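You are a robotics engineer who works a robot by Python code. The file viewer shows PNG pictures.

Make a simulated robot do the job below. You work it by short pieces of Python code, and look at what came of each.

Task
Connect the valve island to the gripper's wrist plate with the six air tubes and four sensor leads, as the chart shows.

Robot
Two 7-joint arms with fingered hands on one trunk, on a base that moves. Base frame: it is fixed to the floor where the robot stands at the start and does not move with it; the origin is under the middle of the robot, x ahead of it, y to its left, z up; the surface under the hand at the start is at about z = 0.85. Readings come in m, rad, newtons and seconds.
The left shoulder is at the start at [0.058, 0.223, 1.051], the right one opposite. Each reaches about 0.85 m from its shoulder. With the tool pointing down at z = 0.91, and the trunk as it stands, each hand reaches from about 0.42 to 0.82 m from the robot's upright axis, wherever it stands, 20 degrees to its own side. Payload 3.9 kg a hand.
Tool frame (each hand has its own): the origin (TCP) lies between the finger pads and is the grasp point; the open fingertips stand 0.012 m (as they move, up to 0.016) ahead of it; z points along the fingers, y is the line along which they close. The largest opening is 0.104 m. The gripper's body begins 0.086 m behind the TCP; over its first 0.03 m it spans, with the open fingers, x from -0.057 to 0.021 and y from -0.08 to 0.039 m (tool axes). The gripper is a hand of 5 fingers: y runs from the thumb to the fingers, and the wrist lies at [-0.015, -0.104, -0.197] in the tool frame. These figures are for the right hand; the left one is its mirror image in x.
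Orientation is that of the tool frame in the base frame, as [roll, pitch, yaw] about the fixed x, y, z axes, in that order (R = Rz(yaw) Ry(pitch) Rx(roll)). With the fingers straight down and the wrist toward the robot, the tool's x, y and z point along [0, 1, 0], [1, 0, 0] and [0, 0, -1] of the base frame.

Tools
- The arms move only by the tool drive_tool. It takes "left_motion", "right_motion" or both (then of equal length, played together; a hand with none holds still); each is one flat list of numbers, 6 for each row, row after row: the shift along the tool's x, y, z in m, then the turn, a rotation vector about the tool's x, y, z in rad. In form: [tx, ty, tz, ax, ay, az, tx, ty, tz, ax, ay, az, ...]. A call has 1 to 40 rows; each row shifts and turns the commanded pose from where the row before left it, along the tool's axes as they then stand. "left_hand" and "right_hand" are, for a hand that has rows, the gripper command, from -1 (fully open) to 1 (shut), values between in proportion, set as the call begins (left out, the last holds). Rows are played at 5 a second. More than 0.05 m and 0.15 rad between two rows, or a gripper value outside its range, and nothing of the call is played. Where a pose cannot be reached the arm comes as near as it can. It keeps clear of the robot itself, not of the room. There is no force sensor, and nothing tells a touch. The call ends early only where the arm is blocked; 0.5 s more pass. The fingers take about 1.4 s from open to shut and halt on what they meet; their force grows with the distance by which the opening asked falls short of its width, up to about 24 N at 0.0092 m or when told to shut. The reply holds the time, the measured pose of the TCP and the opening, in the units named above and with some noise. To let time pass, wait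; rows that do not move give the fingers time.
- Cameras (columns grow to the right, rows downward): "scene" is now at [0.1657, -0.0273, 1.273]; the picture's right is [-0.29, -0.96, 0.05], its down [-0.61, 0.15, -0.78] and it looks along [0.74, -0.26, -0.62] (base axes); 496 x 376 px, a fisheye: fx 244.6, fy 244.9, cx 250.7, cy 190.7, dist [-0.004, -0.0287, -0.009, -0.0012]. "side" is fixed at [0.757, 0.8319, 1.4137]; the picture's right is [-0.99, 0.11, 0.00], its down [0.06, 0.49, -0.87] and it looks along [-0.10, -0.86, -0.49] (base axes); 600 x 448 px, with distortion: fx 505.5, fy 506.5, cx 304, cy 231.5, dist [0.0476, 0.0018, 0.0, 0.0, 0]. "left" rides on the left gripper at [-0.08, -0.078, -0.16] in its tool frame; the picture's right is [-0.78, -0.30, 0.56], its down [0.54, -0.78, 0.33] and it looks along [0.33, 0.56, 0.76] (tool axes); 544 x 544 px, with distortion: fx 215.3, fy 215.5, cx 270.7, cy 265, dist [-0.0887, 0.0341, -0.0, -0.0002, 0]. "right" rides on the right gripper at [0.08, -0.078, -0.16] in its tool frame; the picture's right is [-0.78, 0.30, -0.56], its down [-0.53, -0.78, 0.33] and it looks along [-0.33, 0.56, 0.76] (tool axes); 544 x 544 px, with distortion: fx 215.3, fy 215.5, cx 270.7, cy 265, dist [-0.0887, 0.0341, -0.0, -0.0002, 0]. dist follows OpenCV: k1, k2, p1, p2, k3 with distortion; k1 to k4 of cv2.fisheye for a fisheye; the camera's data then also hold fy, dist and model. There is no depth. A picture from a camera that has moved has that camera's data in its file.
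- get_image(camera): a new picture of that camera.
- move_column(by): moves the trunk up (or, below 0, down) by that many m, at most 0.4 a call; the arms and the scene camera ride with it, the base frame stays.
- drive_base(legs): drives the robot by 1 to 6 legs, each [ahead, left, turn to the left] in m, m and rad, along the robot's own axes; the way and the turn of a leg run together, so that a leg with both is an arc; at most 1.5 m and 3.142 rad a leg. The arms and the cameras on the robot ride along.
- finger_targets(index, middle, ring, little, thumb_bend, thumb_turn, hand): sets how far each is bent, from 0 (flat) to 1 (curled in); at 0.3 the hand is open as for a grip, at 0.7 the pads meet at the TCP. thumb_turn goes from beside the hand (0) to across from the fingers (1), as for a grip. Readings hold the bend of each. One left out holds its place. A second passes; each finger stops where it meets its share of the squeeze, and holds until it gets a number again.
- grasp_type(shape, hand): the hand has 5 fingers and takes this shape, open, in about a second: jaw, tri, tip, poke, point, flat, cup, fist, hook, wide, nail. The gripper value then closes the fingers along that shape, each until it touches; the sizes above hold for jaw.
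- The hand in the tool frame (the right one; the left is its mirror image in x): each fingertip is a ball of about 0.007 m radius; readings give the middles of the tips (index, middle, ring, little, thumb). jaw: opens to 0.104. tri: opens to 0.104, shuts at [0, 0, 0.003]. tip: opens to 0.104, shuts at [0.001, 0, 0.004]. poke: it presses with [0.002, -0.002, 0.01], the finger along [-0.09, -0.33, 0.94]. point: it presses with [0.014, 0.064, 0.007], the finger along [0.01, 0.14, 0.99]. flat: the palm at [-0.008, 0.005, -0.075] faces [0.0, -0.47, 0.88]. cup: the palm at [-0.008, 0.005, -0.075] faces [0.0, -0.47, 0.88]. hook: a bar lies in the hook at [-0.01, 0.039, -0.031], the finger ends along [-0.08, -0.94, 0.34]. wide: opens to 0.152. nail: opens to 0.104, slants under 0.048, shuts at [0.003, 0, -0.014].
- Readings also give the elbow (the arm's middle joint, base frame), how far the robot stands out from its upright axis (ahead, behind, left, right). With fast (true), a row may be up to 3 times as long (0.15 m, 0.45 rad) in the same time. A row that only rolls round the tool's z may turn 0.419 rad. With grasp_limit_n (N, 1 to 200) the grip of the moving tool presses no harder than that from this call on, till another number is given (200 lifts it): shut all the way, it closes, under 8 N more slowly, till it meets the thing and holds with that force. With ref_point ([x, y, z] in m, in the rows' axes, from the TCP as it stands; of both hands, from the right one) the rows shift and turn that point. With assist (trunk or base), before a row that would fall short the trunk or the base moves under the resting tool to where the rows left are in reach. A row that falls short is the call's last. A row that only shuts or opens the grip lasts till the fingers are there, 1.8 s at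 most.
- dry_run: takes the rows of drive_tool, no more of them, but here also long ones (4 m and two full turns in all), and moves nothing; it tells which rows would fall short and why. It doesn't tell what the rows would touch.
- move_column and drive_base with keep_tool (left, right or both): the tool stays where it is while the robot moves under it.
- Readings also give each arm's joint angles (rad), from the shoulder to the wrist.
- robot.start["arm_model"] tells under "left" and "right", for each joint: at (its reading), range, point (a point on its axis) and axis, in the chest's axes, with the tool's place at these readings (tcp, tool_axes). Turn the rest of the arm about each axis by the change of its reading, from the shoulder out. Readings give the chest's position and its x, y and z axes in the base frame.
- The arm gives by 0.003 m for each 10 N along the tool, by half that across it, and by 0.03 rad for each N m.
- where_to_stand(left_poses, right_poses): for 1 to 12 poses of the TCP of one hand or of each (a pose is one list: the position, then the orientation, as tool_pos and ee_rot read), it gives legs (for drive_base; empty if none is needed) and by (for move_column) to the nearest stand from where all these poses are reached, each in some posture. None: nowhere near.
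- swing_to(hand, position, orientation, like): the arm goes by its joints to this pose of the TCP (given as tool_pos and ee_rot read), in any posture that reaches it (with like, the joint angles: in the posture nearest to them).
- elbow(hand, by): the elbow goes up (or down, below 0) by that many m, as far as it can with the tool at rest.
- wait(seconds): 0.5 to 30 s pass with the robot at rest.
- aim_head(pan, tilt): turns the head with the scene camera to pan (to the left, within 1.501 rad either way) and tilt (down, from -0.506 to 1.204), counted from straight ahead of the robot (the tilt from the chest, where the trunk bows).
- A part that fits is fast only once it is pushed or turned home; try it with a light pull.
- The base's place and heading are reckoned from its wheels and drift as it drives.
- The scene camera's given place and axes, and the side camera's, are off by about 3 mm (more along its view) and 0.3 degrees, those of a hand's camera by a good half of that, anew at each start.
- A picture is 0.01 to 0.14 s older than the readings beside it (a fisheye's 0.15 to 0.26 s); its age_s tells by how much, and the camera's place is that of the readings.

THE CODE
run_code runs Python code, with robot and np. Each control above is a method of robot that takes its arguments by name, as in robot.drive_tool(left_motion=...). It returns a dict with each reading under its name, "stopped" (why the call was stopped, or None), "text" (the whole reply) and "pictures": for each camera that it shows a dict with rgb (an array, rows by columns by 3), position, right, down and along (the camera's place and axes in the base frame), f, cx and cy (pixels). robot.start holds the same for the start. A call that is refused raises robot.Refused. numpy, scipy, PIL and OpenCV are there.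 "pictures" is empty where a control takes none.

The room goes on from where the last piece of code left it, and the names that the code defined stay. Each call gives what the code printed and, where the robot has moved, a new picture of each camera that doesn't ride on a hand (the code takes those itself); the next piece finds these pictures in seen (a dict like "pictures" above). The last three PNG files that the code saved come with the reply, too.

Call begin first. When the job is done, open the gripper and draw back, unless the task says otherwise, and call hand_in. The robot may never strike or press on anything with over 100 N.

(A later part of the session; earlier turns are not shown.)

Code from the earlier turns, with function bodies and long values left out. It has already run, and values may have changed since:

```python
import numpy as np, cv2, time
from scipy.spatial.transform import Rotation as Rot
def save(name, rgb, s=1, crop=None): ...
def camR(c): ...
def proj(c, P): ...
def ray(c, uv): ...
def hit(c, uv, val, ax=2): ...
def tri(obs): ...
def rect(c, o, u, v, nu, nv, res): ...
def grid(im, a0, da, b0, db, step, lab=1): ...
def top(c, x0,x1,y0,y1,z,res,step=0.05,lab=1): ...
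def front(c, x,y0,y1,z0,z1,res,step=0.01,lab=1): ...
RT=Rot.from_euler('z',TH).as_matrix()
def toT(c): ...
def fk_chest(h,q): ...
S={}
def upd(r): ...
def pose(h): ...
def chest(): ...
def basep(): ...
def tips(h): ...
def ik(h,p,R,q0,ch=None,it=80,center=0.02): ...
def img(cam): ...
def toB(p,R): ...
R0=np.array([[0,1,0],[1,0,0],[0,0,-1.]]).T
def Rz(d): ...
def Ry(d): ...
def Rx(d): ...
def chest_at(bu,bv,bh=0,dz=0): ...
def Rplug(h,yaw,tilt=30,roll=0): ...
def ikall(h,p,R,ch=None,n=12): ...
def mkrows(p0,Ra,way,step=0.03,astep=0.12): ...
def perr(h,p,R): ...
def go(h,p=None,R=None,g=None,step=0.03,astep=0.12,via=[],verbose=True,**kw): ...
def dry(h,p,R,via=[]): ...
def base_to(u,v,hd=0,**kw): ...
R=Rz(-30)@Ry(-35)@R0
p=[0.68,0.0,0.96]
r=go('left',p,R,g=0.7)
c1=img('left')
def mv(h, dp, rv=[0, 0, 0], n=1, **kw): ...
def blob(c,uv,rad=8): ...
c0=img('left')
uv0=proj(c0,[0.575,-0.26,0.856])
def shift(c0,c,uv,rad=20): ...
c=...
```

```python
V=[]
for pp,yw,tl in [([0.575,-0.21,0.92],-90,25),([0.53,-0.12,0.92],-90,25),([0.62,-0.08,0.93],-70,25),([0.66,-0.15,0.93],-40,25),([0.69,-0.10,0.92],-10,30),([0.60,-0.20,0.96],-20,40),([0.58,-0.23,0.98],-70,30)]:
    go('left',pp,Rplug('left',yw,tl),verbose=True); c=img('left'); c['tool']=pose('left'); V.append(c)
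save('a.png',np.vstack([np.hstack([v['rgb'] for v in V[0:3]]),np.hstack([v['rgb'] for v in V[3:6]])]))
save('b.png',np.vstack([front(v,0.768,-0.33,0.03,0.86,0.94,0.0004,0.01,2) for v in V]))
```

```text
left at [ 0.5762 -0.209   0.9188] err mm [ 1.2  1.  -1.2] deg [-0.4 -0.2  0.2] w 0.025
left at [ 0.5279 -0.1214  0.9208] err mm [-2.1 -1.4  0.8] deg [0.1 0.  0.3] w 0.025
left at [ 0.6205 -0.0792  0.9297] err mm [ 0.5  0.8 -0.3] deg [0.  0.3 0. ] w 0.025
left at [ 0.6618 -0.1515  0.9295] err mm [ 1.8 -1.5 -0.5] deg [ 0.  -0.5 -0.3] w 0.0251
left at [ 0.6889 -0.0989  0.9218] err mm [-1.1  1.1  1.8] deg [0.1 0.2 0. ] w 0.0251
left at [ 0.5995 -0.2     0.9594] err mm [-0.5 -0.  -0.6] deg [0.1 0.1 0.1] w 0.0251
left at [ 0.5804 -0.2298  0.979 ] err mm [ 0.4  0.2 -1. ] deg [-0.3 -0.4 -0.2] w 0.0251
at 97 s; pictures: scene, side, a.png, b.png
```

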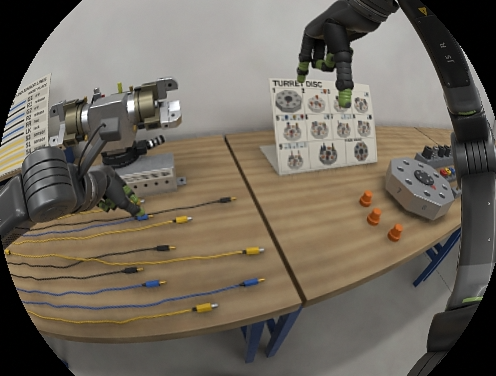

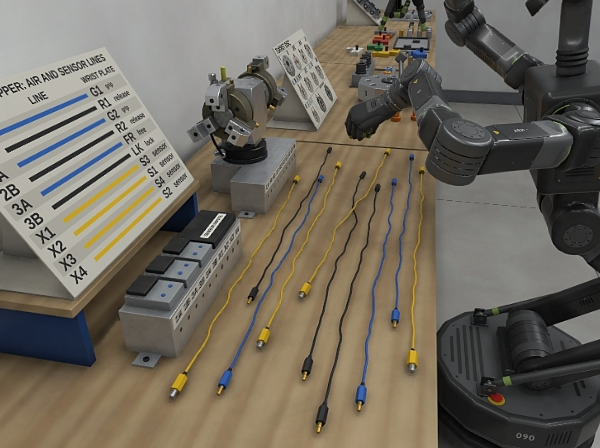

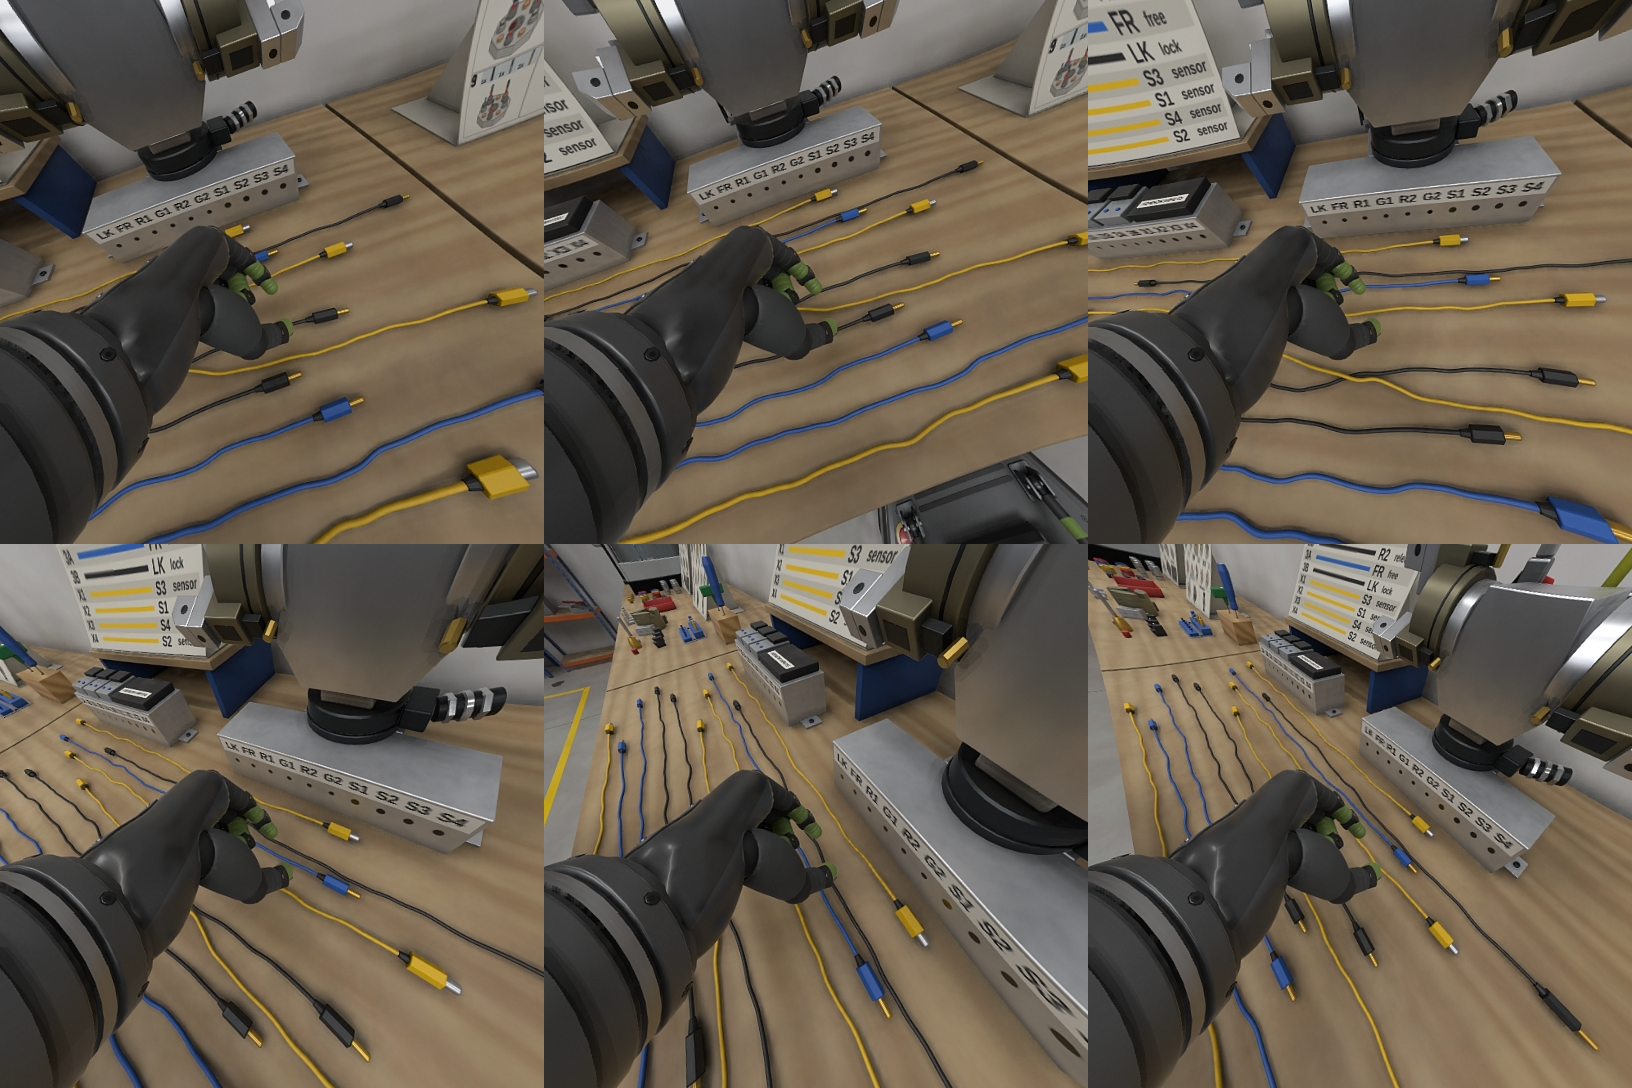

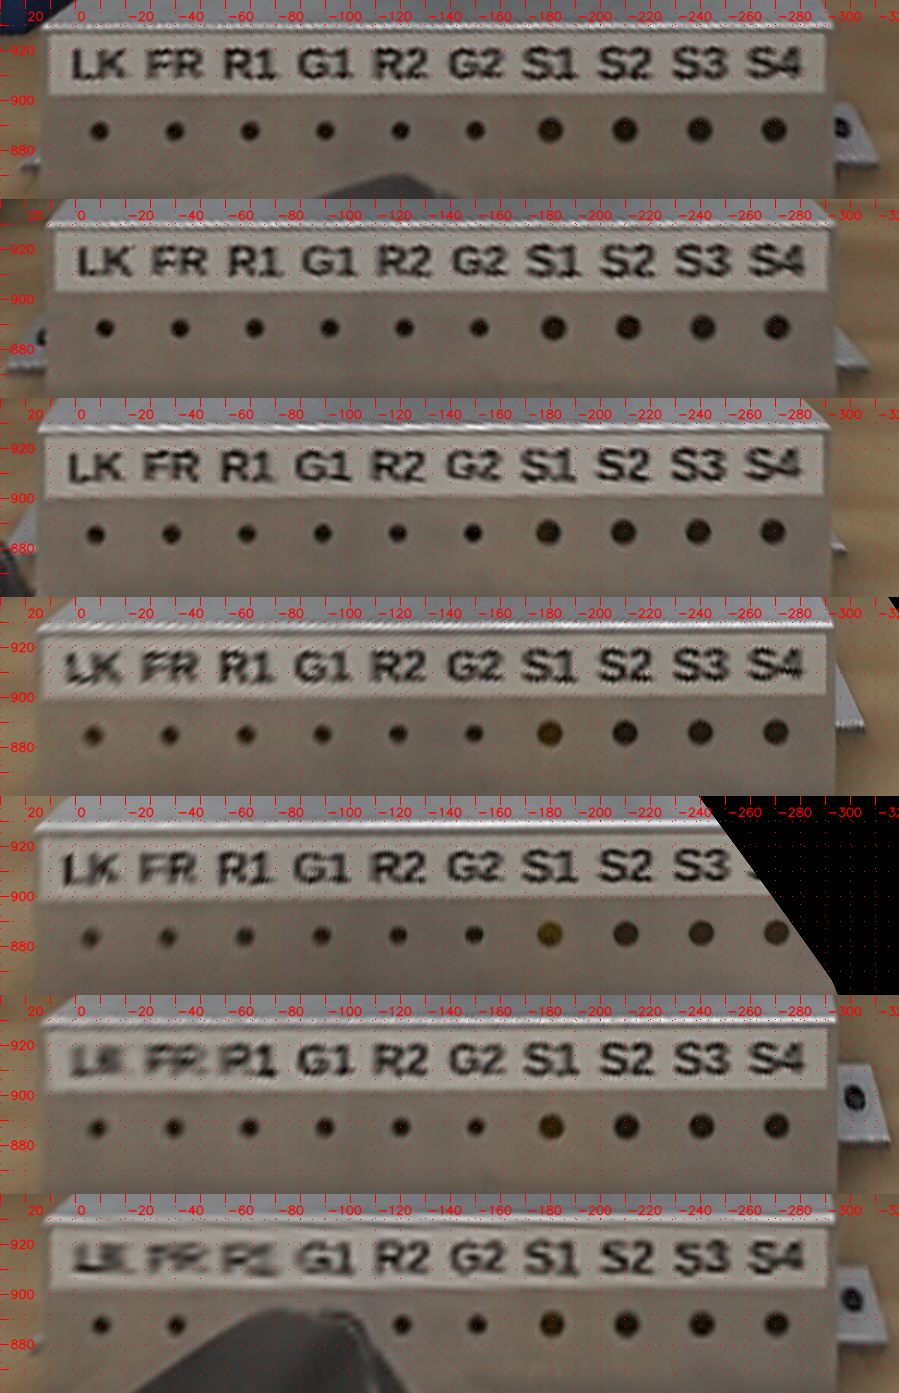

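```python
lib4 = r'''
from scipy.optimize import least_squares
def holepos(B,k):
    # B=[u,v,z,yaw] of first (leftmost) hole
    k=np.asarray(k,float); return np.stack([B[0]+0.03*k*np.sin(B[3]), B[1]-0.03*k*np.cos(B[3]), B[2]+0*k],-1)
def find_holes(c,B,ks=range(10),search=0.006):
    out={}; res=0.00025
    ev=np.array([np.sin(B[3]),-np.cos(B[3]),0]); ez=np.array([0,0,-1.])
    for k in ks:
        h=holepos(B,k); r=(0.0036 if k<6 else 0.0048); W=search+0.009; n=int(2*W/res)+1
        o=h-W*ev-W*ez
        cs=proj(c,np.array([h+a*0.007*ev+b*0.007*ez for a in(-1,1) for b in (-1,1)]))
        if cs.min()<2 or cs.max()>541: continue
        g=rect(c,o,ev,ez,n,n,res).astype(np.float32); 
        lum=g[...,2]*0.5+g[...,1]*0.25+g[...,0]*0.25
        m=int(0.0075/res); yy,xx=np.mgrid[-m:m+1,-m:m+1]*res; rr=np.hypot(xx,yy)
        T=cv2.GaussianBlur(1-(rr<r).astype(np.float32),(0,0),4)
        cc=cv2.matchTemplate(lum,T,cv2.TM_CCOEFF_NORMED); j,i=np.unravel_index(cc.argmax(),cc.shape)
        if cc[j,i]<0.80 or min(i,j)==0 or max(i,j)==cc.shape[0]-1: continue
        di=0.5*(cc[j,i-1]-cc[j,i+1])/(cc[j,i-1]-2*cc[j,i]+cc[j,i+1]); dj=0.5*(cc[j-1,i]-cc[j+1,i])/(cc[j-1,i]-2*cc[j,i]+cc[j+1,i])
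        P=o+(i+di+m)*res*ev+(j+dj+m)*res*ez
        out[k]=(proj(c,P),float(cc[j,i]))
    return out
def cmove(c,dp,rv):
    d=dict(c); R=Rot.from_rotvec(rv).as_matrix(); d['position']=c['position']+dp
    for k in ['right','down','along']: d[k]=R@c[k]
    return d
def cfix(c,e):
    Rc=camR(c).T; return cmove(c,Rc@e[:3],Rc@e[3:])
'''
open('lib4.py','w').write(lib4); exec(lib4)
BW=np.array([0.768,0.0,0.887,0.0])
Hs=[find_holes(v,BW) for v in V]
for h in Hs: print({k:round(v[1],2) for k,v in h.items()})
def ba(V,Hs,B0,fit_pitch=True):
    n=len(V)
    def f(x):
        B=x[:4]; e=x[4:10]; sc=x[10]; r=[e[:3]/0.0015,e[3:]/0.003,[sc/(0.02 if fit_pitch else 1e-6)]]
        for i,(v,h) in enumerate(zip(V,Hs)):
            d=x[11+6*i:17+6*i]; c=cmove(cfix(v,e),d[:3],d[3:]); ks=np.array(list(h))
            r+=[((proj(c,holepos(B,ks*(1+sc)))-np.array([h[k][0] for k in ks]))/0.1).ravel(),d[:3]/0.0008,d[3:]/0.002]
        return np.concatenate(r)
    s=least_squares(f,np.r_[B0,np.zeros(7+6*n)],x_scale=0.001,loss='soft_l1',f_scale=2)
    return s
s=ba(V,Hs,BW); x=s.x; print('B',x[:4],'ext',x[4:10]*1000,'scale',x[10],'rms',np.sqrt(np.mean(s.fun**2)))
print(x[11:].reshape(-1,6)*1000)
print('sd',np.sqrt(np.diag(np.linalg.inv(s.jac.T@s.jac)))[:11]*1000)
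VF=[cmove(cfix(v,x[4:10]),x[11+6*i:14+6*i],x[14+6*i:17+6*i]) for i,v in enumerate(V)]
row=[]
for i in [0,1,2,3]:
    row.append(np.vstack([top(VF[i],0.56,0.60,-0.29,-0.22,0.856,0.0002,0.01),top(VF[i],0.63,0.67,-0.335,-0.265,0.8575,0.0002,0.01)]))
save('a.png',np.hstack(row))
save('b.png',np.hstack([front(VF[i],0.80,-0.33,0.05,0.92,1.15,0.0007,0.02,2) for i in (0,2)]))
```

```text
{}
{}
{}
{0: 0.99}
{0: 0.98, 1: 0.98}
{}
{}
Traceback (most recent call last):
  File "code12", line 46, in <module>
    s=ba(V,Hs,BW); x=s.x; print('B',x[:4],'ext',x[4:10]*1000,'scale',x[10],'rms',np.sqrt(np.mean(s.fun**2)))
  File "code12", line 44, in ba
    s=least_squares(f,np.r_[B0,np.zeros(7+6*n)],x_scale=0.001,loss='soft_l1',f_scale=2)
  File "code12", line 42, in f
    r+=[((proj(c,holepos(B,ks*(1+sc)))-np.array([h[k][0] for k in ks]))/0.1).ravel(),d[:3]/0.0008,d[3:]/0.002]
          ~~~~~~~~~~~~~~~~~~~~~~~~~~~~^~~~~~~~~~~~~~~~~~~~~~~~~~~~~~~~
ValueError: operands could not be broadcast together with shapes (0,2) (0,)
at 97 s; pictures: none, as the robot has not moved
```

```python
BW=np.array([0.768,-0.01,0.887,0.0])
Hs=[find_holes(v,BW) for v in V]
for h in Hs: print({k:round(v[1],2) for k,v in h.items()})
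s=ba(V,Hs,BW); x=s.x; print('B',x[:4],'ext',x[4:10]*1000,'scale',x[10],'rms',np.sqrt(np.mean(s.fun**2)))
print(x[11:].reshape(-1,6)*1000)
print('sd',np.sqrt(np.diag(np.linalg.inv(s.jac.T@s.jac)))[:11]*1000)
VF=[cmove(cfix(v,x[4:10]),x[11+6*i:14+6*i],x[14+6*i:17+6*i]) for i,v in enumerate(V)]
row=[]
for i in [0,1,2,3]:
    row.append(np.vstack([top(VF[i],0.56,0.60,-0.29,-0.22,0.856,0.0002,0.01),top(VF[i],0.63,0.67,-0.345,-0.275,0.8575,0.0002,0.01)]))
save('a.png',np.hstack(row))
save('b.png',np.hstack([front(VF[i],0.80,-0.33,0.05,0.92,1.15,0.0007,0.02,2) for i in (0,2)]))
```

```text
{0: 0.99, 1: 0.99, 2: 0.99, 3: 0.99, 4: 0.98, 5: 0.99, 6: 0.99, 7: 0.99, 8: 0.99, 9: 0.99}
{0: 0.98, 1: 0.99, 2: 0.99, 3: 0.99, 4: 0.99, 5: 0.99, 6: 0.99, 7: 0.99, 8: 0.99, 9: 0.99}
{0: 0.98, 1: 0.99, 2: 0.99, 3: 0.98, 4: 0.98, 5: 0.98, 6: 0.99, 7: 0.99, 8: 0.98, 9: 0.99}
{0: 0.99, 1: 0.99, 2: 0.99, 3: 0.99, 4: 0.98, 5: 0.98, 6: 0.99, 7: 0.98, 8: 0.99, 9: 0.98}
{0: 0.98, 1: 0.98, 2: 0.99, 3: 0.98, 4: 0.98, 5: 0.97, 6: 0.99, 7: 0.98, 8: 0.98}
{0: 0.98, 1: 0.99, 2: 0.99, 3: 0.99, 4: 0.99, 5: 0.98, 6: 0.99, 7: 0.99, 8: 0.99, 9: 0.99}
{0: 0.99, 1: 0.99, 4: 0.99, 5: 0.99, 6: 0.99, 7: 0.99, 8: 0.99, 9: 0.99}
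B [ 0.7663 -0.0112  0.8879  0.007 ] ext [ 0.8418 -0.0625 -0.5549 -1.084   0.5566 -2.314 ] scale -0.0012728935807431252 rms 0.3280889252930278
[[-0.1078 -0.1664  0.2055 -0.4972 -0.2086 -0.7829]
 [-0.68    0.5945  0.0931  0.2432  0.6459  1.2592]
 [ 0.5283 -0.99    0.1965 -0.0429 -0.9761 -1.1127]
 [ 0.366  -0.0046  0.1111 -0.088  -0.6057 -0.0878]
 [-0.0257 -0.2332 -0.1583 -1.2854  0.1284 -0.1466]
 [-0.0893  0.3771 -0.5328 -0.021   0.8868  0.4145]
 [-0.0103  0.325   0.0605 -0.1581 -0.088   1.0837]]
sd [1.2395 0.9995 1.8864 2.9524 0.821  0.9542 1.3635 1.5218 1.6741 2.4394 5.0316]
at 97 s; pictures: a.png, b.png
```

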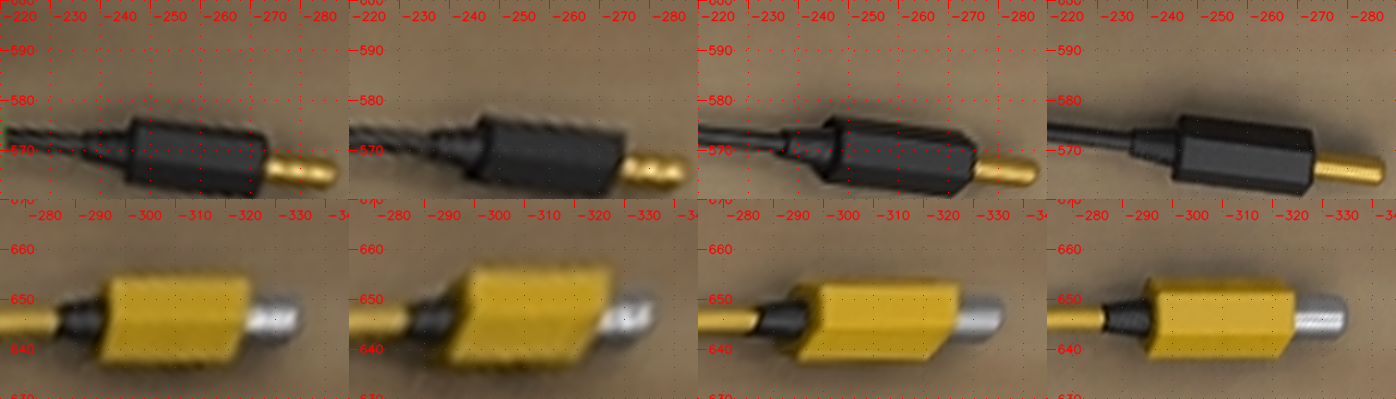

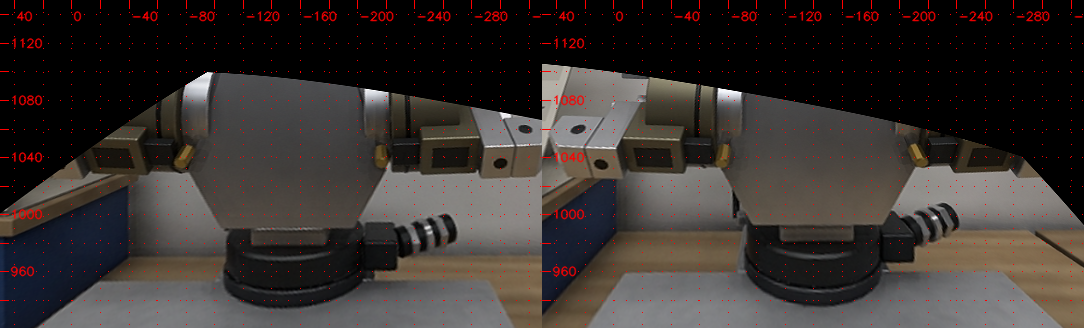

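```python
lib5 = r'''
CMD={}
EXT={'left':np.zeros(6),'right':np.zeros(6)}
def cam(h):
    c=cfix(img(h),EXT[h]); c['tool']=pose(h); return c
def cmd(h):
    p,R=pose(h)
    if h in CMD:
        pc,Rc=CMD[h]
        if np.linalg.norm(pc-p)<0.012 and Rot.from_matrix(Rc@R.T).magnitude()<0.06: return pc,Rc
    CMD[h]=(p,R); return p,R
def go(h,p=None,R=None,g=None,step=0.03,astep=0.12,via=[],verbose=True,blend=0.3,**kw):
    p0,Ra=cmd(h)
    if p is None: p=p0
    if R is None: R=Ra
    p=np.array(p,float)
    rows=mkrows(p0,Ra,list(via)+[(p,R)],step,astep)
    for i in range(0,len(rows),40):
        a={h+'_motion':[float(x) for x in np.concatenate(rows[i:i+40])]}
        if g is not None and i==0: a[h+'_hand']=g
        r=upd(robot.drive_tool(**a,**kw))
        if r['stopped']: print('STOPPED',r['stopped']); break
    e,ea=perr(h,p,R)
    if r['stopped']: CMD.pop(h,None)
    elif np.linalg.norm(p-p0)>0.02 and blend: CMD[h]=(p+blend*e/1000,Rot.from_rotvec(blend*np.radians(ea)).as_matrix()@R)
    else: CMD[h]=(p,R)
    if verbose or np.linalg.norm(e)>5: print(h,'at',pose(h)[0],'err',np.round(e,1),np.round(ea,1),'w',S[h+'_grip_width'])
    return r
def rel(h,dp,**kw):
    p,R=cmd(h); kw.setdefault('blend',0); return go(h,p+np.array(dp,float),R,**kw)
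def grip(h,g,n=1,**kw):
    r=upd(robot.drive_tool(**{h+'_motion':[0.]*(6*n),h+'_hand':g},**kw)); t=np.array(S[h+'_fingertips'])
    print('grip',g,'w',S[h+'_grip_width'],'index',t[0],'thumb',t[4]); return r
def zoom(c,P,half=40,s=6):
    uv=proj(c,P) if len(P)==3 else np.array(P,float)
    M=np.array([[s,0,-(uv[0]-half)*s],[0,s,-(uv[1]-half)*s]],float)
    return cv2.warpAffine(c['rgb'],M,(2*half*s,2*half*s),flags=cv2.INTER_CUBIC)
def look(c,P,half=0.04,n=480,up=[0,0,1]):
    # virtual pinhole view aimed at P, upright; half = half width in m at P
    P=np.array(P,float); d=P-c['position']; d/=np.linalg.norm(d); r=np.cross(d,up); r/=np.linalg.norm(r); dn=np.cross(d,r)
    res=2*half/n; return rect(c,P-half*r-half*dn,r,dn,n,n,res)
'''
open('lib5.py','w').write(lib5); exec(lib5)
EXT['left']=x[4:10].copy(); BW=x[:4].copy()
Rg=Rplug('left',-97.5,30)
pg=np.array([0.569,-0.256,0.8573])-Rg@np.array([0,0,0.003])
go('left',pg+[0,0.02,0.04],Rg,g=0.5)
go('left',pg+[0,0,0.018],Rg)
ca=cam('left')
go('left',pg,Rg,step=0.006)
cb=cam('left'); cs=img('scene'); print(tips('left'))
save('a.png',np.hstack([look(ca,pg,0.05),look(cb,pg,0.05),look(cs,pg,0.08)]))
```

```text
left at [ 0.5685 -0.2347  0.9013] err [-0.7 -0.2  1.4] [0.3 0.1 0.1] w 0.0251
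left at [ 0.568  -0.2553  0.8771] err [-1.2 -0.8 -0.8] [0.2 0.3 0.3] w 0.0251
left at [ 0.5685 -0.2542  0.8622] err [-0.7  0.3  2.3] [0.1 0.3 0.3] w 0.0255
[[ 0.5881 -0.2595  0.8592]
 [ 0.5698 -0.2236  0.8984]
 [ 0.5685 -0.2051  0.8977]
 [ 0.569  -0.1924  0.8983]
 [ 0.5472 -0.2537  0.8603]]
at 107 s; pictures: scene, side, a.png
```

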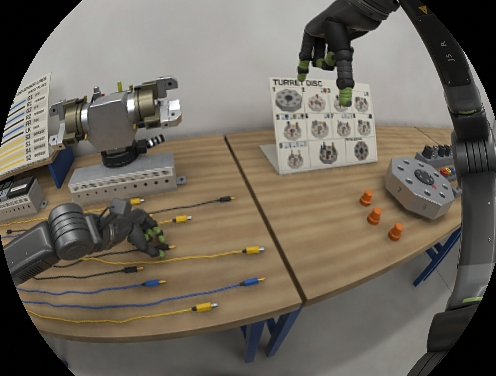

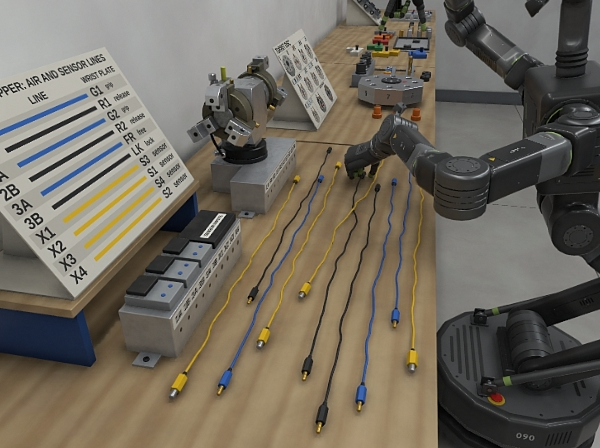

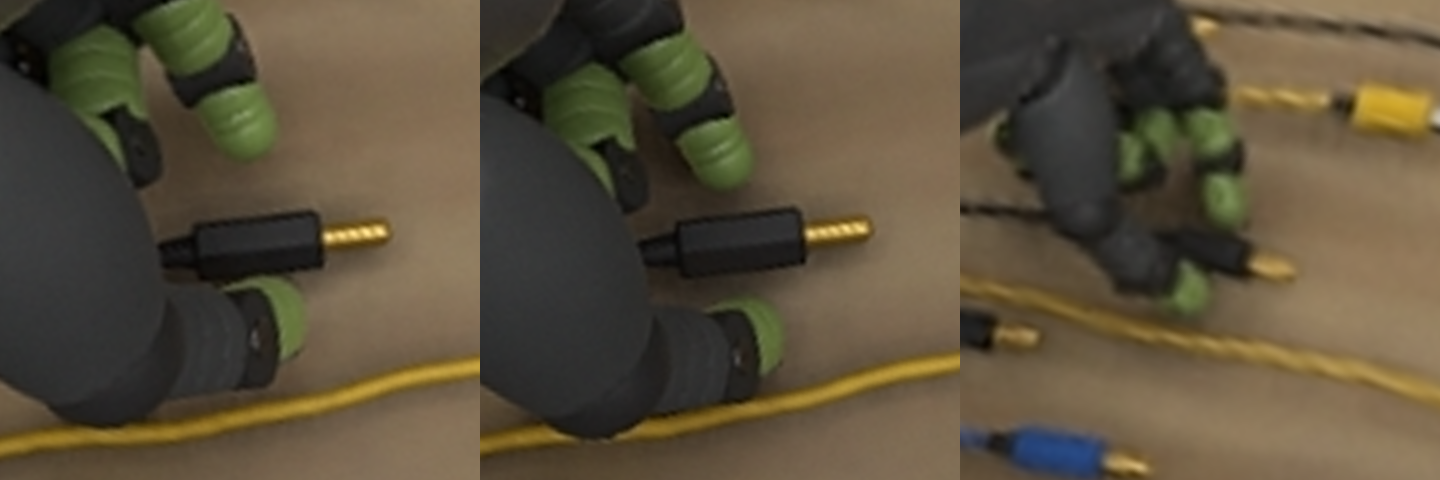

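```python
grip('left',1,grasp_limit_n=10)
ca=cam('left'); print(tips('left')[[0,4]])
rel('left',[0,0,0.03],step=0.008)
cb=cam('left'); cs=img('scene'); print(S['left_fingertips'],S['left_grip_width'])
save('a.png',np.hstack([look(ca,ca['tool'][0],0.05),look(cb,cb['tool'][0],0.05),look(cs,cb['tool'][0],0.08)]))
```

```text
grip 1 w 0.0067 index [-0.001   0.0097  0.0051] thumb [-0.0012 -0.0146  0.0032]
[[ 0.5779 -0.2599  0.8584]
 [ 0.554  -0.256   0.8603]]
left at [ 0.568  -0.254   0.8907] err [-1.2  0.5  0.8] [0.2 0.3 0.1] w 0.0001
[[-0.0023, 0.0055, 0.0039], [0.0074, -0.0027, -0.0467], [0.0245, -0.0064, -0.055], [0.0359, -0.008, -0.0617], [0.0003, -0.0068, 0.0028]] 0.0001
at 115 s; pictures: scene, side, a.png
```

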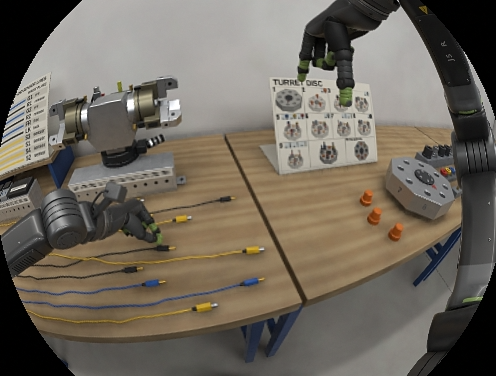

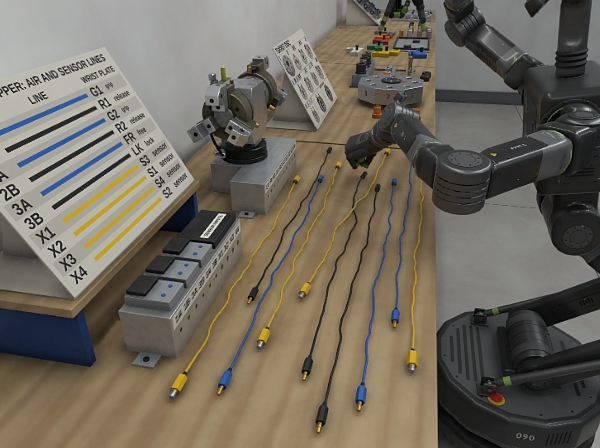

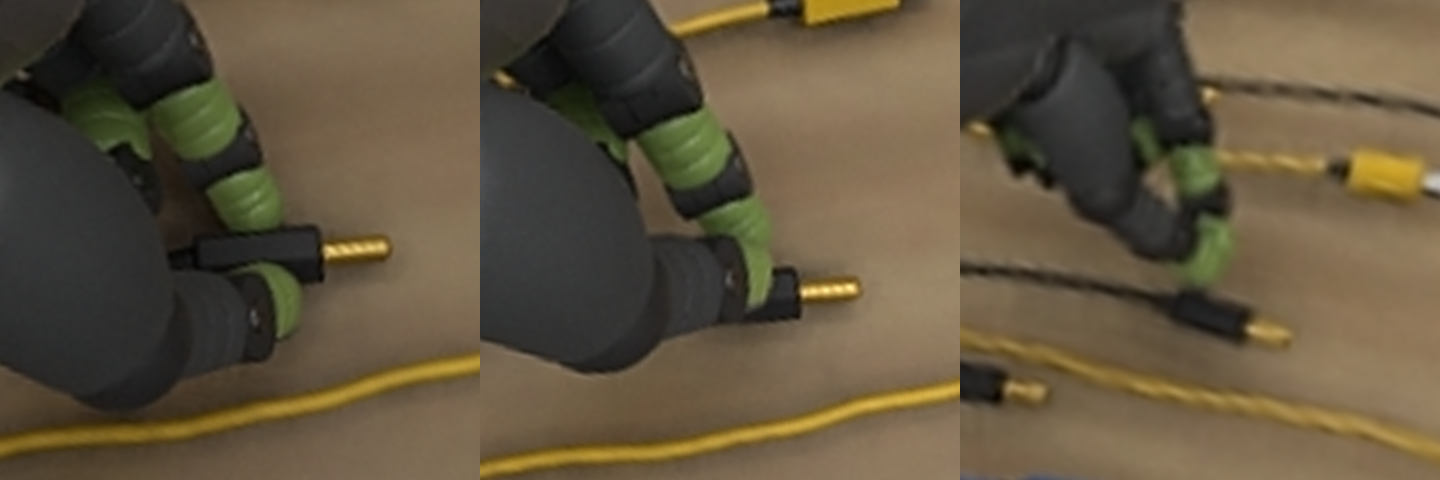

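```python
upd(robot.grasp_type(shape='fist',hand='right'))
Ro=Rz(50)@Ry(-50)@R0
print(pose('right')[0],dry('right',[0.66,-0.40,1.02],Ro))
go('right',[0.66,-0.40,1.02],Ro)
print(S['right_joint angles'],RT.T@np.array(S['right_elbow']))
```

```text
[ 0.5124 -0.5274  1.1986] every row is in reach
right fingertips at the last pose, as now bent (base frame): [[0.448, -0.617, 1.048], [0.457, -0.629, 1.047], [0.459, -0.646, 1.048], [0.464, -0.657, 1.049], [0.479, -0.582, 1.048]]
right at [ 0.6617 -0.4017  1.0202] err [ 1.7 -1.7  0.2] [ 0.1  0.3 -0.1] w 0.0
[2.196, 0.894, -2.147, 1.794, -1.714, -0.22, -2.77] [ 0.3108 -0.7714  1.1395]
at 122 s; pictures: scene, side
```

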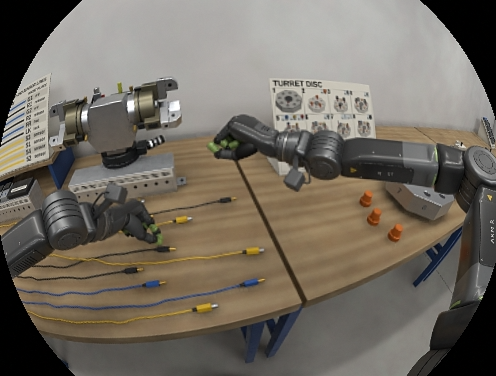

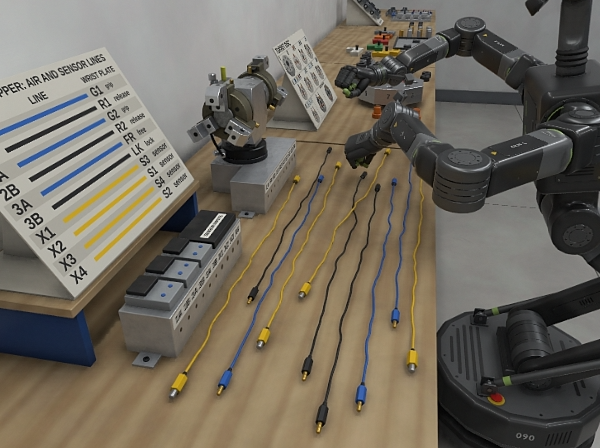

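```python
cs=toT(seen['scene'])
print([hit(cs,uv,0.865) for uv in [(366,198),(374,215),(396,232),(400,190)]])
go('right',[0.69,-0.35,0.91],Ro)
print(S['right_joint angles'],RT.T@np.array(S['right_elbow']))
grip('left',0.5)
pg=np.array([0.566,-0.255,0.8573])-Rg@np.array([0,0,0.003])
go('left',pg+[0,0,0.005],Rg,step=0.008,blend=0)
cr=cam('right'); ca=cam('left')
save('a.png',cr['rgb'],2)
save('b.png',np.hstack([look(cr,pg,0.05,600),look(ca,pg,0.05,600)]))
```

```text
[array([ 0.5964, -0.8225,  0.865 ]), array([ 0.5278, -0.7998,  0.865 ]), array([ 0.4519, -0.8252,  0.865 ]), array([ 0.5965, -0.9876,  0.865 ])]
right at [ 0.6903 -0.3478  0.9087] err [ 0.3  2.2 -1.3] [ 0. -0.  0.] w 0.0
[1.449, 0.771, -1.452, 1.644, -1.894, -0.021, -3.032] [ 0.349  -0.7408  0.9816]
grip 0.5 w 0.027 index [-0.0001  0.0203  0.0051] thumb [ 0.0006 -0.0214  0.0026]
left at [ 0.5669 -0.2524  0.865 ] err [0.7 1.1 0.1] [0.3 0.2 0.2] w 0.0268
at 126 s; pictures: scene, side, a.png, b.png
```

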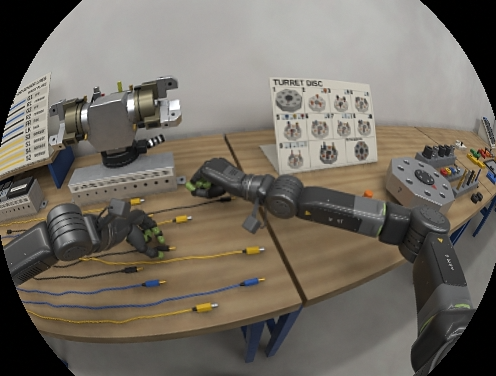

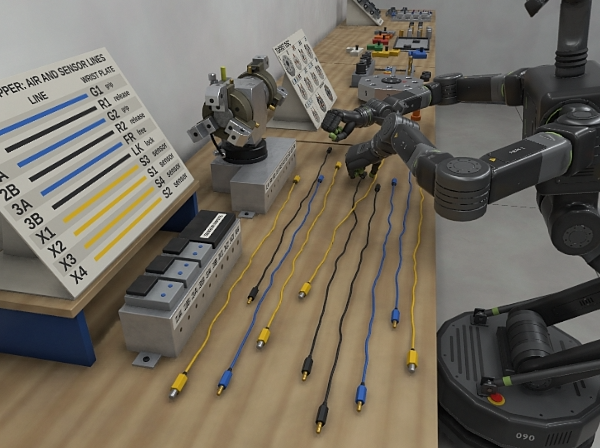

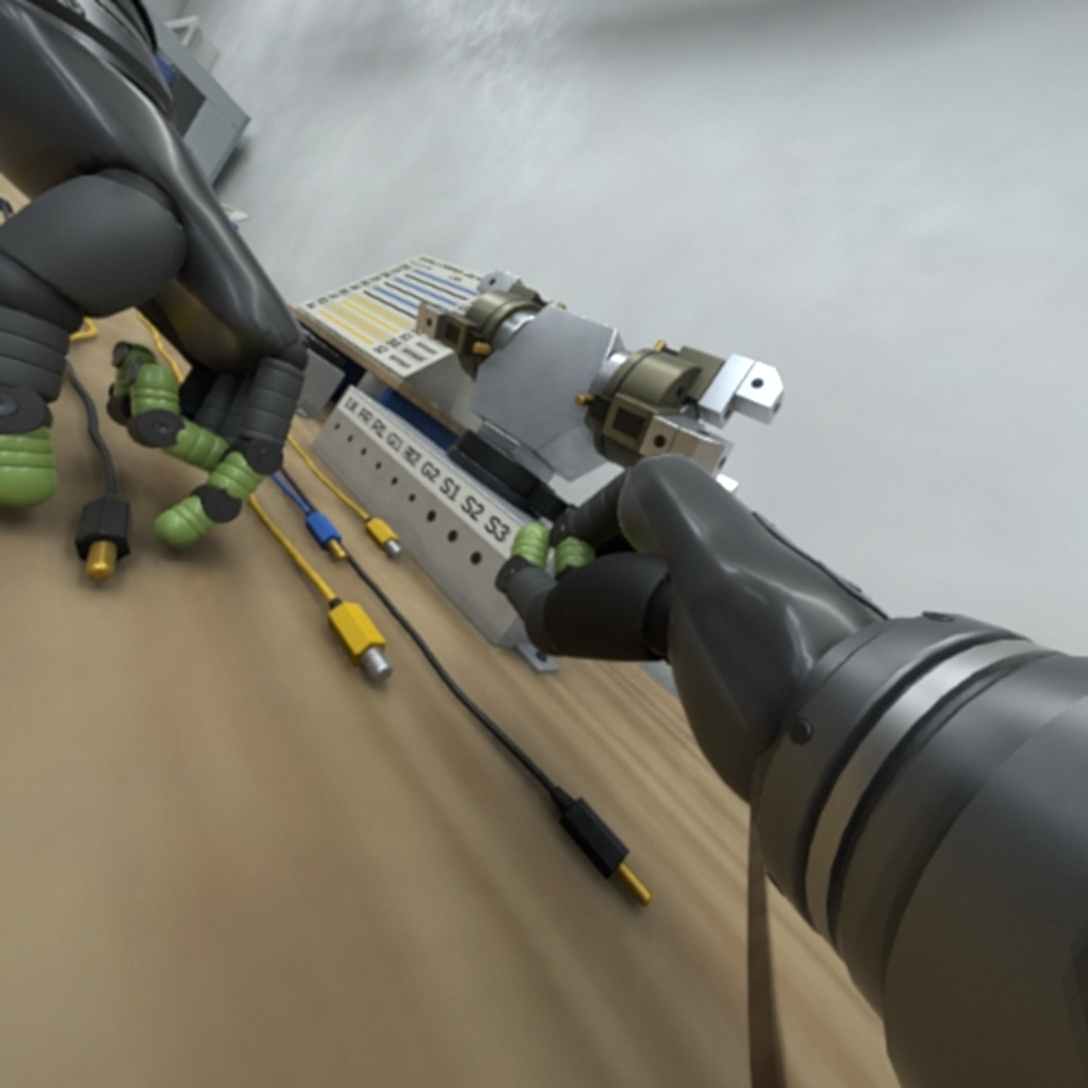

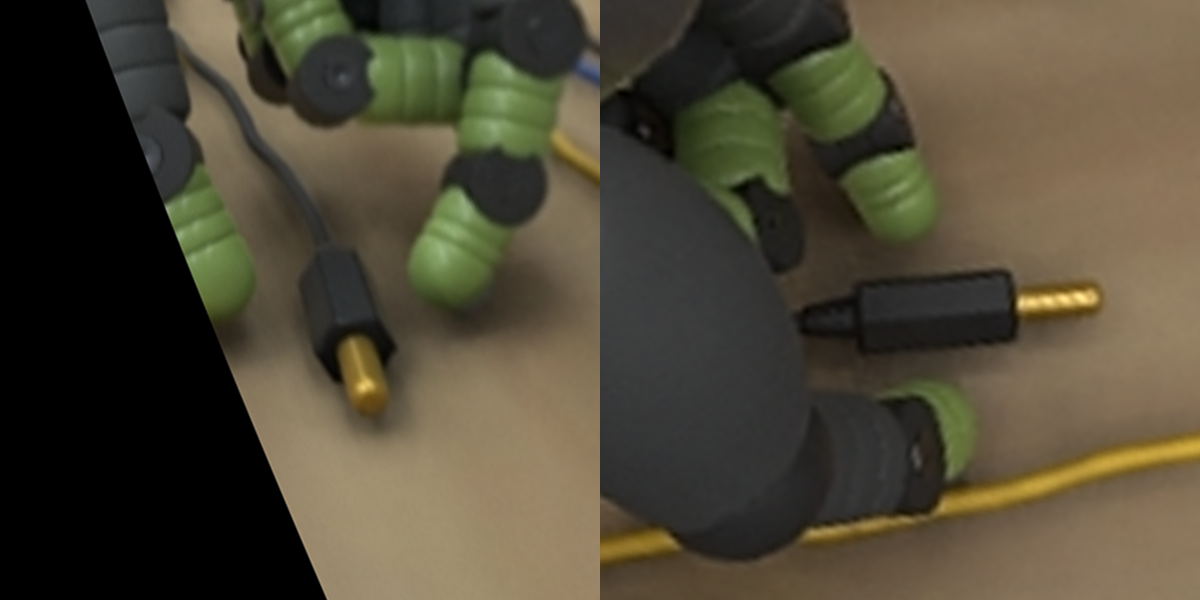

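```python
Ro=Rz(62)@Ry(-50)@R0
go('right',[0.665,-0.33,0.905],Ro)
print(S['right_joint angles'],RT.T@np.array(S['right_elbow']))
ims=[]
for dz in [0,-0.002,-0.002,-0.002,-0.002,-0.002]:
    rel('left',[0,0,dz],verbose=False); cr=cam('right')
    print('cmd z',round(cmd('left')[0][2],4),'meas',pose('left')[0],'tips',tips('left')[[0,4],2],S['left_grip_width'])
    ims.append(look(cr,[0.566,-0.255,0.86],0.035,450))
save('a.png',np.vstack([np.hstack(ims[:3]),np.hstack(ims[3:])]))
```

```text
right at [ 0.6655 -0.3298  0.9024] err [ 0.5  0.2 -2.6] [ 0.2 -0.3 -0.3] w 0.0
[1.805, 0.709, -1.993, 1.581, -2.128, -0.396, -2.587] [ 0.3702 -0.7268  1.0596]
cmd z 0.8649 meas [ 0.5667 -0.2526  0.865 ] tips [0.8605 0.8626] 0.0268
cmd z 0.8629 meas [ 0.5651 -0.2532  0.8633] tips [0.8588 0.8609] 0.0268
cmd z 0.8609 meas [ 0.5677 -0.2536  0.862 ] tips [0.8575 0.8596] 0.027
cmd z 0.8589 meas [ 0.5676 -0.2531  0.8617] tips [0.8572 0.86  ] 0.0272
left at [ 0.5665 -0.2522  0.8633] err [0.4 1.3 6.4] [0.1 0.2 0.1] w 0.0272
cmd z 0.8569 meas [ 0.5665 -0.2522  0.8633] tips [0.8589 0.8615] 0.0272
left at [ 0.567  -0.2521  0.8634] err [0.8 1.4 8.5] [-0.1  0.   0.1] w 0.0252
cmd z 0.8549 meas [ 0.567  -0.2521  0.8634] tips [0.8594 0.8616] 0.0252
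at 129 s; pictures: scene, side, a.png
```

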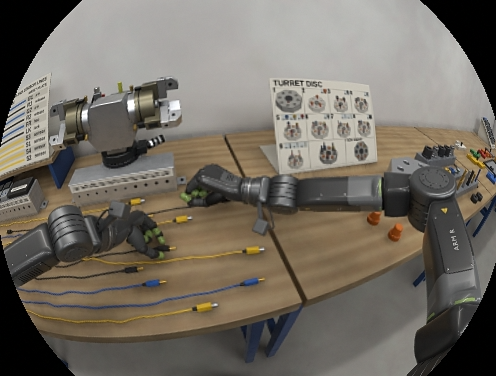

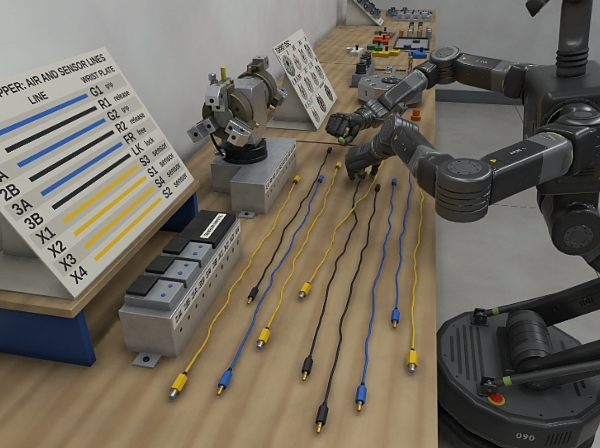

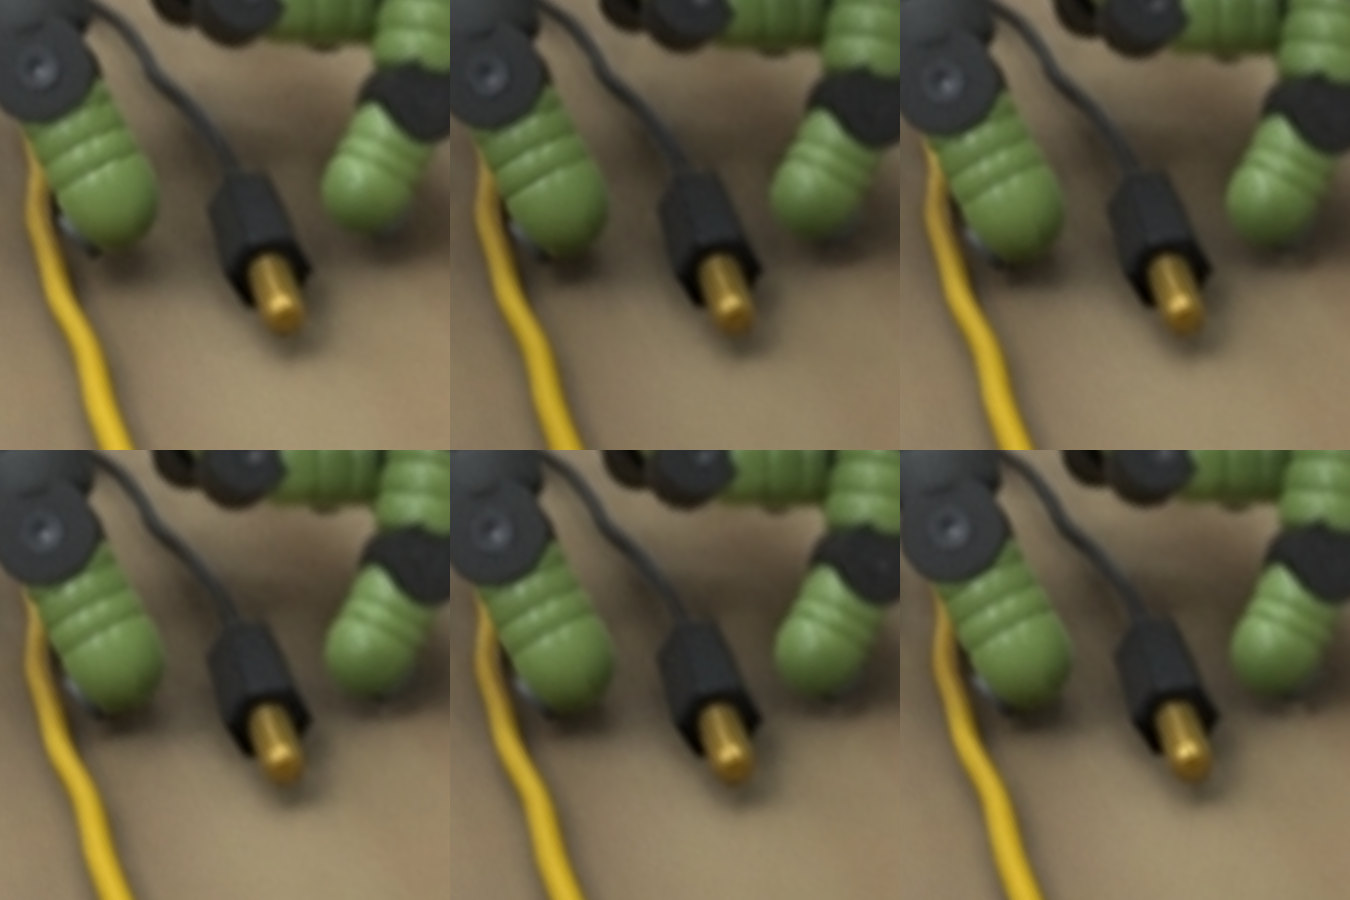

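```python
rel('left',[0,0,0.02])
Rg=Rplug('left',-95,10)
P=np.array([0.566,-0.257,0.857])
pg=P-Rg@np.array([0,0,0.003])
go('left',pg+[0,0,0.012],Rg,g=0.55)
ims=[]
def snap(tag=''):
    cr=cam('right'); t=tips('left')
    print(tag,'cmd z',round(cmd('left')[0][2],4),'meas',pose('left')[0],'tips z',t[[0,4],2],'w',S['left_grip_width'],np.array(S['left_fingertips'])[[0,4]].ravel())
    ims.append(look(cr,(t[0]+t[4])/2,0.035,450))
go('left',pg+[0,0,-0.002],Rg,step=0.005,verbose=False); snap('down')
grip('left',1,grasp_limit_n=5); snap('shut')
rel('left',[0,0,0.025],step=0.006,verbose=False); snap('lift')
save('a.png',np.hstack(ims))
```

```text
left at [ 0.5663 -0.253   0.8762] err [0.1 0.5 1.3] [0.  0.3 0.1] w 0.0254
left at [ 0.5659 -0.2569  0.8732] err [-0.2 -0.4  1.2] [0.2 0.2 0. ] w 0.0234
down cmd z 0.858 meas [ 0.5665 -0.2567  0.8619] tips z [0.8582 0.859 ] w 0.0235 [ 0.0002  0.0192  0.0037  0.0003 -0.0206  0.0029]
grip 1 w 0.0098 index [-0.0016  0.0126  0.0047] thumb [-0.0004 -0.0126  0.0035]
shut cmd z 0.858 meas [ 0.5682 -0.2576  0.8617] tips z [0.8574 0.8583] w 0.0098 [-0.0016  0.0126  0.0047 -0.0004 -0.0126  0.0035]
lift cmd z 0.883 meas [ 0.5665 -0.2562  0.8835] tips z [0.88   0.8803] w 0.0002 [-0.0011  0.0047  0.0037  0.0001 -0.0068  0.0033]
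at 134 s; pictures: scene, side, a.png
```

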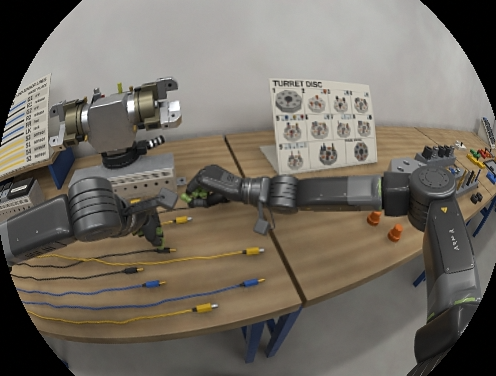

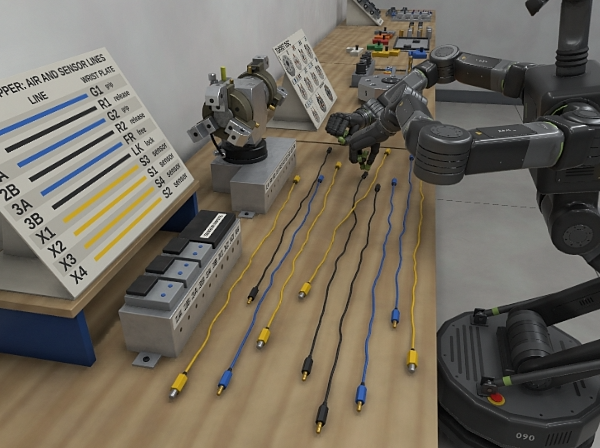

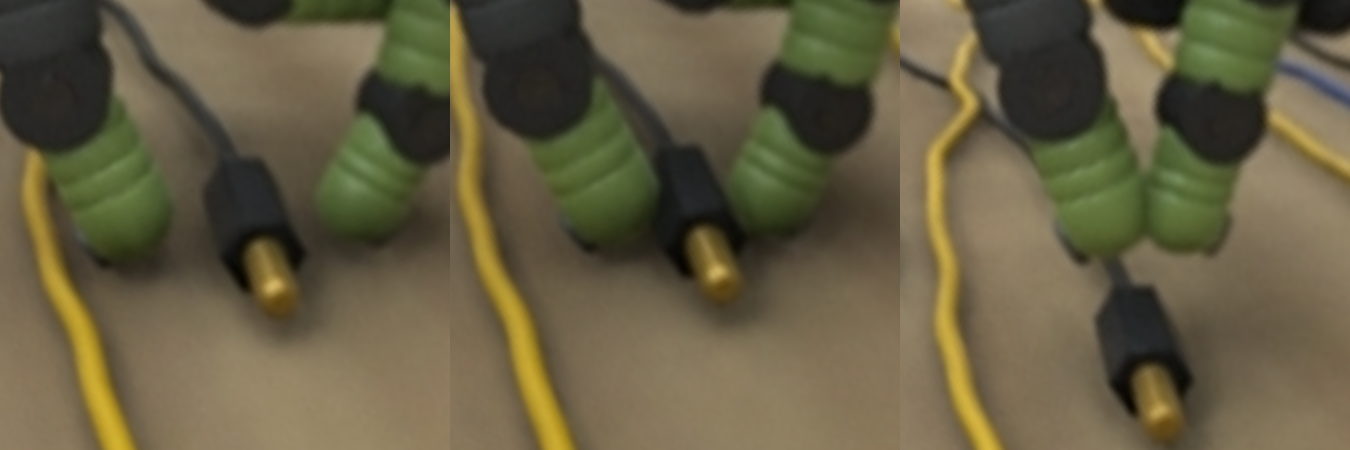

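```python
rel('left',[0,0,0.02])
upd(robot.grasp_type(shape='nail',hand='left'))
Rg=Rplug('left',-95,0)
go('left',None,Rg,g=0.5); grip('left',0.5)
t=np.array(S['left_fingertips']); mid=(t[0]+t[4])/2; print(mid)
P=np.array([0.567,-0.257,0.858])
pg=P-Rg@mid
ims=[]
go('left',pg+[0,0,0.008],Rg,step=0.01); snap('above')
go('left',pg+[0,0,-0.002],Rg,step=0.005,verbose=False); snap('down')
save('a.png',np.hstack(ims)); save('b.png',look(cam('right'),P,0.08,700))
```

```text
left at [ 0.5643 -0.2566  0.9025] err [-1.8 -0.2 -0.5] [0.1 0.3 0.1] w 0.0002
left at [ 0.5654 -0.2576  0.9039] err [-0.7 -1.2  0.9] [-0.2  0.2  0. ] w 0.0465
grip 0.5 w 0.0253 index [-0.0021  0.019  -0.0141] thumb [-0.0024 -0.0205 -0.0154]
[-0.0022 -0.0008 -0.0147]
left at [ 0.568  -0.2558  0.8506] err [ 0.1 -0.9 -0.7] [-0.2  0.3  0.1] w 0.0258
above cmd z 0.8511 meas [ 0.568  -0.2558  0.8506] tips z [0.8642 0.8661] w 0.0258 [-0.0025  0.02   -0.0137 -0.0024 -0.0205 -0.0154]
down cmd z 0.8412 meas [ 0.5679 -0.2542  0.8439] tips z [0.8575 0.8594] w 0.0259 [-0.0025  0.02   -0.0137 -0.0024 -0.0205 -0.0154]
at 141 s; pictures: scene, side, a.png, b.png
```

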